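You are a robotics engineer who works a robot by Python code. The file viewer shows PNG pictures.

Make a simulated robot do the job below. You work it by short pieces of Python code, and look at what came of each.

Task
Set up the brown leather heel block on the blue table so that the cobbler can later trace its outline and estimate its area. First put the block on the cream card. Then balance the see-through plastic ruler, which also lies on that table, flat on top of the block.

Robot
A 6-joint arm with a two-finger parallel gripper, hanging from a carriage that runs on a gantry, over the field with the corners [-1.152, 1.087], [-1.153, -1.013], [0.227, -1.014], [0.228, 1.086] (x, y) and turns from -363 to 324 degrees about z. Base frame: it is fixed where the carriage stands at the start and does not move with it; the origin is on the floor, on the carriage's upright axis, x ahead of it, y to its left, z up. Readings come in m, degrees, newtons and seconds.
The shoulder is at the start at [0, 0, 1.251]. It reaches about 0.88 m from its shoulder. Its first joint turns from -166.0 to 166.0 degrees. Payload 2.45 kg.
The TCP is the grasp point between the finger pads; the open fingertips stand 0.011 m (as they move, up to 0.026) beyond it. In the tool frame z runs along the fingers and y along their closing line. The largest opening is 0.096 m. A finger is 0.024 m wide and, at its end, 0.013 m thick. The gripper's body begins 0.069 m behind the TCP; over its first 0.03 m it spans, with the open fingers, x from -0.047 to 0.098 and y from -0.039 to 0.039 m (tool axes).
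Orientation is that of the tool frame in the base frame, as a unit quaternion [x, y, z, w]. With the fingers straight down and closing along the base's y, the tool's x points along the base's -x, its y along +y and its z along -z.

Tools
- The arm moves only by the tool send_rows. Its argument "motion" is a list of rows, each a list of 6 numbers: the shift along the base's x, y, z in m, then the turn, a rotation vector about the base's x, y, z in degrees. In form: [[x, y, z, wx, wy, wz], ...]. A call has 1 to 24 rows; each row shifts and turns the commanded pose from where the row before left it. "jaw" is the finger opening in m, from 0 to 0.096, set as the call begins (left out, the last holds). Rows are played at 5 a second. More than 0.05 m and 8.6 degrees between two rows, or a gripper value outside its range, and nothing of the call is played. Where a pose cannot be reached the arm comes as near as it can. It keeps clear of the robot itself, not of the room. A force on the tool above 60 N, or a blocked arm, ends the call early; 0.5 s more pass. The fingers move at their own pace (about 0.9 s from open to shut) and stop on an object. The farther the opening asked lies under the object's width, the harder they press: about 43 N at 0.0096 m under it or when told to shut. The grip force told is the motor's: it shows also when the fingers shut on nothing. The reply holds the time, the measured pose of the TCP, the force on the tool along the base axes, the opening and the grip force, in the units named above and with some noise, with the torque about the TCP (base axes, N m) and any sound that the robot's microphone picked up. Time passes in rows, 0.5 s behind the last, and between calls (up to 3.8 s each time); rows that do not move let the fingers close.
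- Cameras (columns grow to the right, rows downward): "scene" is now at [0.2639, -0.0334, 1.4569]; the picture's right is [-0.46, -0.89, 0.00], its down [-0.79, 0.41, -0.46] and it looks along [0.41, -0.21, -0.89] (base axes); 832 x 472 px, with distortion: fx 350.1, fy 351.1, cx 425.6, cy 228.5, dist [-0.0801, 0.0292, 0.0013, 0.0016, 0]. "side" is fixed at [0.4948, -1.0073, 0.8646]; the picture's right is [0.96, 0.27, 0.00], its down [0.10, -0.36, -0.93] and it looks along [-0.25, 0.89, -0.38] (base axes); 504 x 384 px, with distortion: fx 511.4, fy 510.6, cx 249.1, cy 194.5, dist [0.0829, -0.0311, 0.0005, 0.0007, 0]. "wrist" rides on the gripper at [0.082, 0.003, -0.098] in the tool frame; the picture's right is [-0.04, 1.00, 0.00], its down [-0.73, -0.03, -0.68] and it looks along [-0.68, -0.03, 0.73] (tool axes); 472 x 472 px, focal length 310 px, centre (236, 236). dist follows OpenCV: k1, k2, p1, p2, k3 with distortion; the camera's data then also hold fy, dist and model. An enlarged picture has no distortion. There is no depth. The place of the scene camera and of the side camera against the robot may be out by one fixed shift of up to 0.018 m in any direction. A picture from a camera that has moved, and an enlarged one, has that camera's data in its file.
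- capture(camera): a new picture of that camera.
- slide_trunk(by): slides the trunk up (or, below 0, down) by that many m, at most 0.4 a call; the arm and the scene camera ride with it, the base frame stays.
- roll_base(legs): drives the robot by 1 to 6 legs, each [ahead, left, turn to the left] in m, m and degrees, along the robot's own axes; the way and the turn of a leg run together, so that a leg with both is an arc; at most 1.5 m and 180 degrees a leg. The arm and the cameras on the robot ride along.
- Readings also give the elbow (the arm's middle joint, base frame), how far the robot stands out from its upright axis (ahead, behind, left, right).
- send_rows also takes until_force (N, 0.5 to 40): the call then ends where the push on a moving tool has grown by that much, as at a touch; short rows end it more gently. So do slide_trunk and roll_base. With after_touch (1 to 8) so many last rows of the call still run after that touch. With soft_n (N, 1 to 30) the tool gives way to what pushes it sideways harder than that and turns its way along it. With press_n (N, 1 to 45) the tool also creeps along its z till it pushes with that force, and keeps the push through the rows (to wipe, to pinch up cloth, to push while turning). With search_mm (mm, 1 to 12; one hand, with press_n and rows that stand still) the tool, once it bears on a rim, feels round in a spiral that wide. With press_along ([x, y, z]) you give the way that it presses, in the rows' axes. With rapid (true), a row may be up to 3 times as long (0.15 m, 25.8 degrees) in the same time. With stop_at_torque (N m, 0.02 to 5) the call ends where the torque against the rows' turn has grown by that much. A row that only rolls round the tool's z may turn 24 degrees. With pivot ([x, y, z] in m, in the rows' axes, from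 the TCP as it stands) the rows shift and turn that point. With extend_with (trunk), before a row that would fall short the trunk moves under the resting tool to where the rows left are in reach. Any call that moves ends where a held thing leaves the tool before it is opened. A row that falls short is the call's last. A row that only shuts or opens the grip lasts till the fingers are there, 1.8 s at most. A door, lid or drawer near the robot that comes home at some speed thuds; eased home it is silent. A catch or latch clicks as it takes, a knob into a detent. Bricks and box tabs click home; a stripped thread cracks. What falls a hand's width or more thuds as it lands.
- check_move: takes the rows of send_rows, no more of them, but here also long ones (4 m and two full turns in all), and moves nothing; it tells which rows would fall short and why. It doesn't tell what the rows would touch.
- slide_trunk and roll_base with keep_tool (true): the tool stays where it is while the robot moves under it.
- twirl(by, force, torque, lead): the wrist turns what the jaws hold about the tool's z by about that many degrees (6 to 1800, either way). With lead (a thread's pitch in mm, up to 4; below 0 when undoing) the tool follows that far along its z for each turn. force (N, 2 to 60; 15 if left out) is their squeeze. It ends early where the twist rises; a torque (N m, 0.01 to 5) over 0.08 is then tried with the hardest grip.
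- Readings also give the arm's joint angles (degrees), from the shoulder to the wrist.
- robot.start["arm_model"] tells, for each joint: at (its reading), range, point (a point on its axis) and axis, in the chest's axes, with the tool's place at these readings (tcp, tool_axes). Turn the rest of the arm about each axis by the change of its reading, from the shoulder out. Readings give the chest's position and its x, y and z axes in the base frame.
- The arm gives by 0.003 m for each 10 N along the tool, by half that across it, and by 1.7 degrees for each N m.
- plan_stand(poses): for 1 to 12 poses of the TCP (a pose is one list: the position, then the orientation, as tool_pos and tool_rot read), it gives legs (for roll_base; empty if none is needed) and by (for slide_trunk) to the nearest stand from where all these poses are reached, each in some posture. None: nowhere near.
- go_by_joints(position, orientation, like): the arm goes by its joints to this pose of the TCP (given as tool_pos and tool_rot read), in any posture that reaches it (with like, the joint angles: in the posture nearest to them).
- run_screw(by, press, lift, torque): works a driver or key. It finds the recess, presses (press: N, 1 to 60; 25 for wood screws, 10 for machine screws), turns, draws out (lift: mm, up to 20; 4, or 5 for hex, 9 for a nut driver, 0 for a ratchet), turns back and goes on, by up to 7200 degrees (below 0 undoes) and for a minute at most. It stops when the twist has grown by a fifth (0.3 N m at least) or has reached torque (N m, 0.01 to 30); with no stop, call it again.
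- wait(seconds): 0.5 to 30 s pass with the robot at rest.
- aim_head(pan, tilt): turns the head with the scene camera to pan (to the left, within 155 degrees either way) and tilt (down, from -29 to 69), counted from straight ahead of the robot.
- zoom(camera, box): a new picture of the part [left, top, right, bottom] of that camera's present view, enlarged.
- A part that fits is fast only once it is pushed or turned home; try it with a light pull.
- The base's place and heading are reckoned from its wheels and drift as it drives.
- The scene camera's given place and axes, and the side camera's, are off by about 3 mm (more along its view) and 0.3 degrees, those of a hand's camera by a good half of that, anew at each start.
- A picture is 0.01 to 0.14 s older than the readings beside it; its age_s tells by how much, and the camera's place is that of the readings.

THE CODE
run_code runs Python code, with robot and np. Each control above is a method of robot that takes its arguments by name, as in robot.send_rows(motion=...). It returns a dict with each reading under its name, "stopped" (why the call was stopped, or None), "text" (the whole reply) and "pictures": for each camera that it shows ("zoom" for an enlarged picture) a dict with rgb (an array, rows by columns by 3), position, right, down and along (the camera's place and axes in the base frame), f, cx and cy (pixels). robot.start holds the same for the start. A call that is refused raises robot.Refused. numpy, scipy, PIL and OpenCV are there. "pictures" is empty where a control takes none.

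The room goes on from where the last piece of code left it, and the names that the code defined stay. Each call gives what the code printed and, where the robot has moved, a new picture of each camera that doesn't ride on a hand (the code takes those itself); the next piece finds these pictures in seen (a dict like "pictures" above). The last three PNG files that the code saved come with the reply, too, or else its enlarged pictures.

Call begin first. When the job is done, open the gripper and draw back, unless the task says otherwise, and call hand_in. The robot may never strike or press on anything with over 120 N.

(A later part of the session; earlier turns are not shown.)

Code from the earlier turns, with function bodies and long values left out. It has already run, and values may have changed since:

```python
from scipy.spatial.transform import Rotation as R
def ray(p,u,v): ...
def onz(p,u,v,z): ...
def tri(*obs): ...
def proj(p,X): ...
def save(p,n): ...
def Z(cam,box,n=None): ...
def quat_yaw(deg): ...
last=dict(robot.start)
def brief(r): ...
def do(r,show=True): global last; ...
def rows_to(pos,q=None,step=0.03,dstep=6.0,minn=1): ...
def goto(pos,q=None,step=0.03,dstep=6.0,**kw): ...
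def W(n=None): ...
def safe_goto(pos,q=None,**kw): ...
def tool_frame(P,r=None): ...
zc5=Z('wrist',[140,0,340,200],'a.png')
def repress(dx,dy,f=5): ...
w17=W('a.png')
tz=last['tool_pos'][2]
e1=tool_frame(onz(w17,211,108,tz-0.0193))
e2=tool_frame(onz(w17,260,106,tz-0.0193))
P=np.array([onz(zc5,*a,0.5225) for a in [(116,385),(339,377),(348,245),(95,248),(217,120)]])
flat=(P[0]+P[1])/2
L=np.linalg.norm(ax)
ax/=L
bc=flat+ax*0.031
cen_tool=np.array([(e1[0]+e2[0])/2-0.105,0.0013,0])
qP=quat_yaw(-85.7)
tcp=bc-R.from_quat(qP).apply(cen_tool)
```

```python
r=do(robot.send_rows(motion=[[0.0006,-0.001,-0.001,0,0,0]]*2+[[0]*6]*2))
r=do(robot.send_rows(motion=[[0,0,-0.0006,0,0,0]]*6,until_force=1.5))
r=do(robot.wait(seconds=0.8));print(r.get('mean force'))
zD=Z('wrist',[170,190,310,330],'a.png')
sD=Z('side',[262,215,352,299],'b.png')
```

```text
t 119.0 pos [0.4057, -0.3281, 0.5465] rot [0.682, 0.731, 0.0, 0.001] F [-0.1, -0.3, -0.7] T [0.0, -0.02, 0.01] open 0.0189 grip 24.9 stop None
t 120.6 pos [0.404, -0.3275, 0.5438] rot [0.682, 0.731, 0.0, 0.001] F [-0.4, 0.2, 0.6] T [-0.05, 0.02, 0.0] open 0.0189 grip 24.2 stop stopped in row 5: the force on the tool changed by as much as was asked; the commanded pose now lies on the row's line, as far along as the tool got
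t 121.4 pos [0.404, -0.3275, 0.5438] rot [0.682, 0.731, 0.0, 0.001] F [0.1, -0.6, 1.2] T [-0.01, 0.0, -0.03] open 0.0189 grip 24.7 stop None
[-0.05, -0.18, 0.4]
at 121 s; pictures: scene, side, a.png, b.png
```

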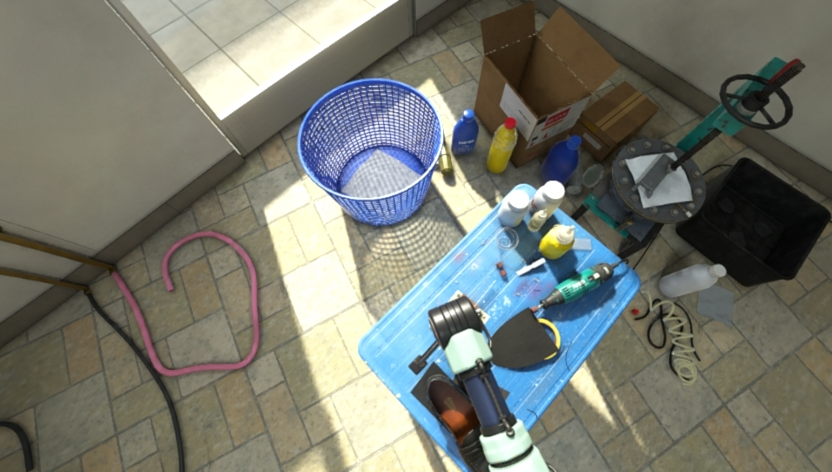

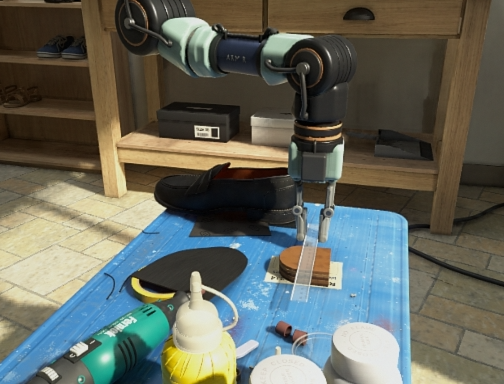

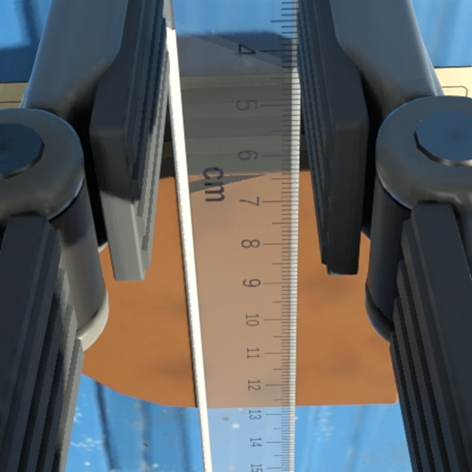

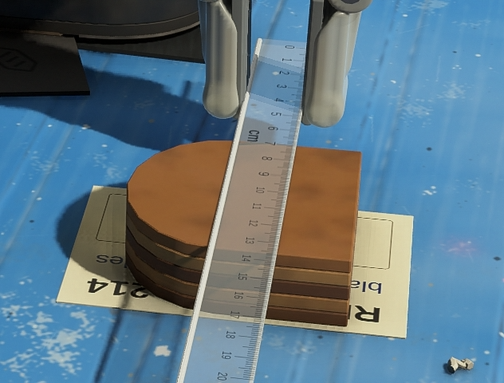

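```python
r=do(robot.send_rows(motion=[[0]*6]*3,jaw=0.0165))
r=do(robot.send_rows(motion=[[0]*6]*3,jaw=0.024))
r=do(robot.send_rows(motion=[[0]*6]*3,jaw=0.04))
zD=Z('wrist',[150,90,330,350],'a.png')
sD=Z('side',[255,215,360,310],'b.png')
```

```text
t 122.1 pos [0.404, -0.3275, 0.5439] rot [0.682, 0.731, 0.0, 0.001] F [0.0, 0.2, -0.3] T [0.03, 0.04, -0.03] open 0.0189 grip 6.6 stop None
t 123.1 pos [0.404, -0.3275, 0.5439] rot [0.682, 0.731, 0.0, 0.001] F [-0.3, 0.9, -0.2] T [-0.01, 0.01, 0.03] open 0.0235 grip 0.0 stop None
t 124.3 pos [0.404, -0.3275, 0.5438] rot [0.682, 0.731, 0.0, 0.001] F [0.6, 0.1, 0.1] T [0.02, 0.01, -0.01] open 0.0405 grip 0.1 stop None
at 124 s; pictures: scene, side, a.png, b.png
```

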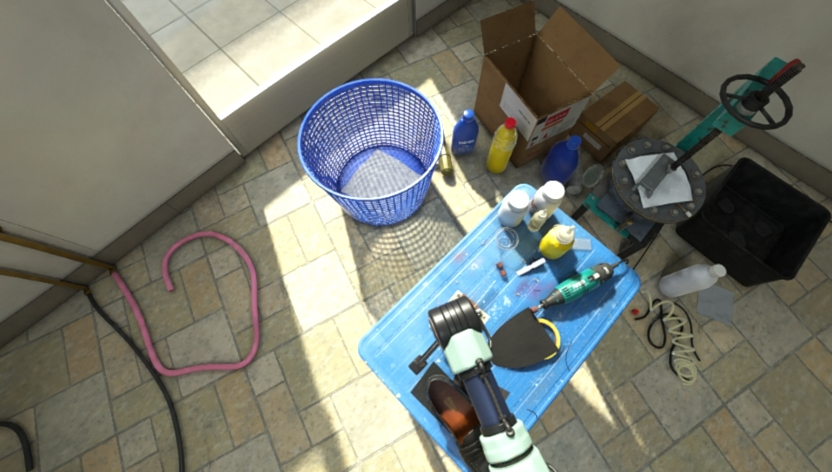

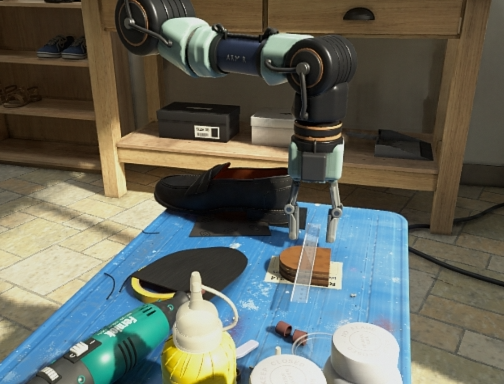

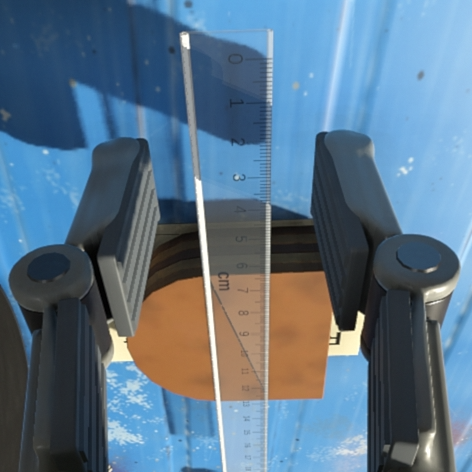

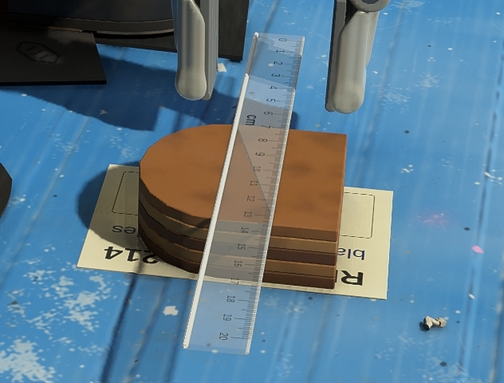

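```python
r=do(robot.send_rows(motion=[[0,0,0.008,0,0,0]]*5))
r=do(robot.slide_trunk(by=0.14))
r=do(robot.send_rows(motion=[[0]*6]*3,jaw=0.096))
wF=W(); Z('wrist',[120,0,360,240],'c.png')
r=safe_goto([0.47,-0.05,0.73],quat_yaw(-90),step=0.025)
r=do(robot.wait(seconds=3))
sF=Z('side',[245,210,365,310],'b.png')
cF=Z('scene',[340,190,640,450],'a.png')
```

```text
t 125.8 pos [0.4051, -0.3254, 0.5843] rot [0.682, 0.731, 0.0, 0.001] F [0.0, 0.2, -0.8] T [0.0, 0.0, -0.02] open 0.0405 grip 0.0 stop None
t 128.0 pos [0.4046, -0.3267, 0.7242] rot [0.682, 0.731, 0.0, 0.001] F [0.4, -0.4, 0.1] T [-0.02, 0.0, -0.01] open 0.0405 grip 0.1 stop None
t 129.4 pos [0.4053, -0.3258, 0.724] rot [0.682, 0.731, 0.0, 0.001] F [-0.5, -0.3, -0.2] T [0.04, 0.01, 0.0] open 0.0957 grip 0.0 stop None
t 132.3 pos [0.4681, -0.0513, 0.7294] rot [0.705, 0.71, -0.001, 0.0] F [0.4, 0.3, 0.5] T [0.01, 0.03, -0.02] open 0.0957 grip 0.1 stop None
t 135.3 pos [0.4686, -0.0512, 0.7294] rot [0.708, 0.707, -0.002, 0.001] F [0.7, -0.2, -0.4] T [0.02, -0.03, 0.02] open 0.0957 grip 0.0 stop None
at 135 s; pictures: scene, side, c.png, b.png, a.png
```

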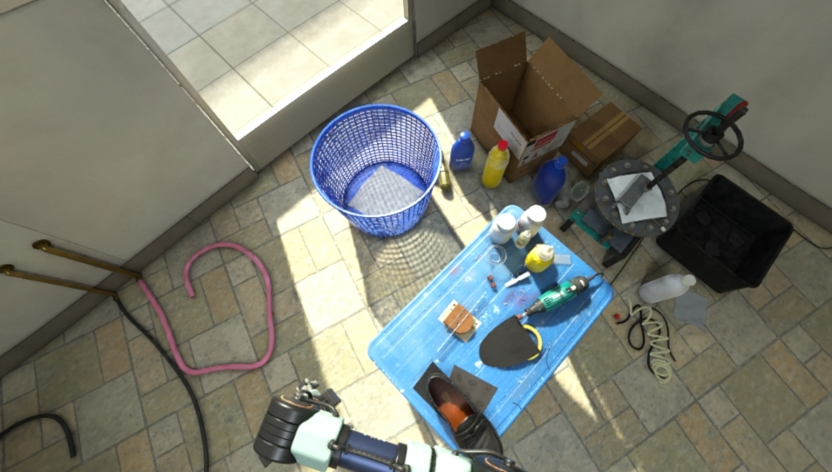

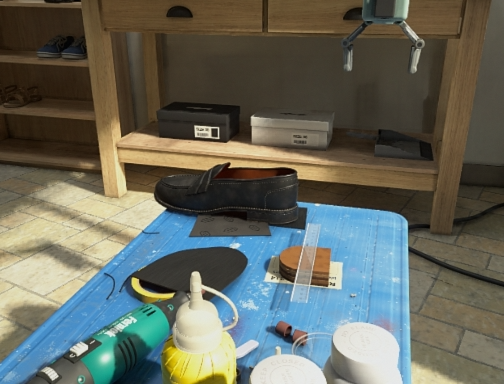

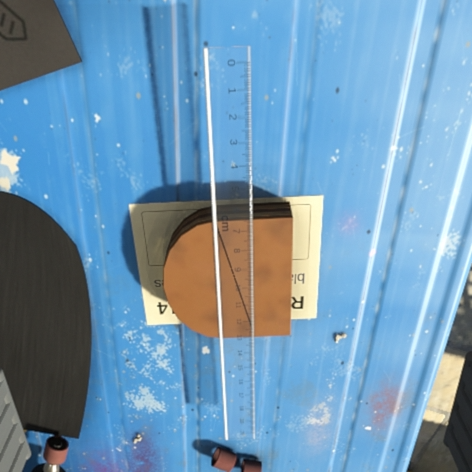

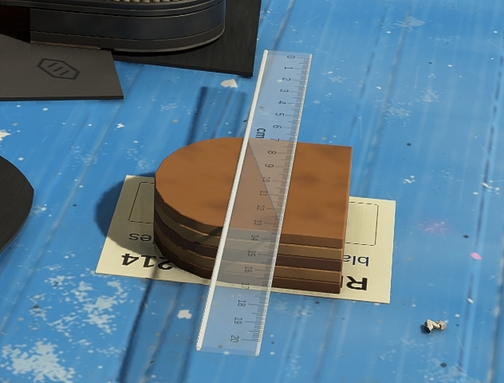

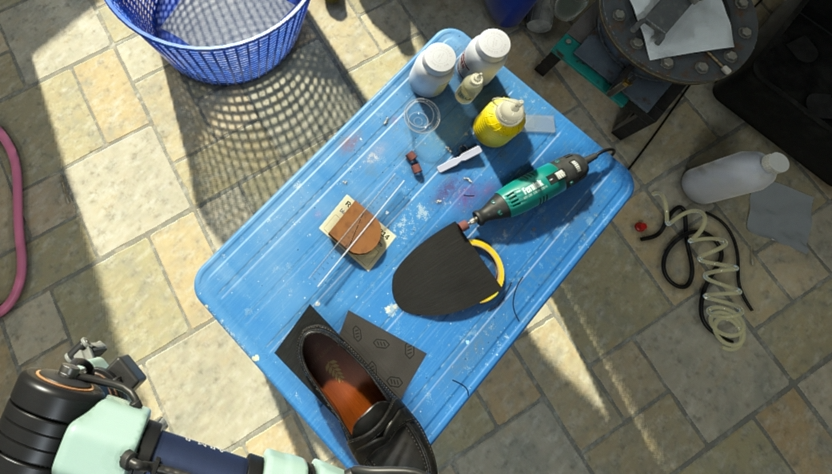

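Request:
hand_in()

```text
Handed in.
```

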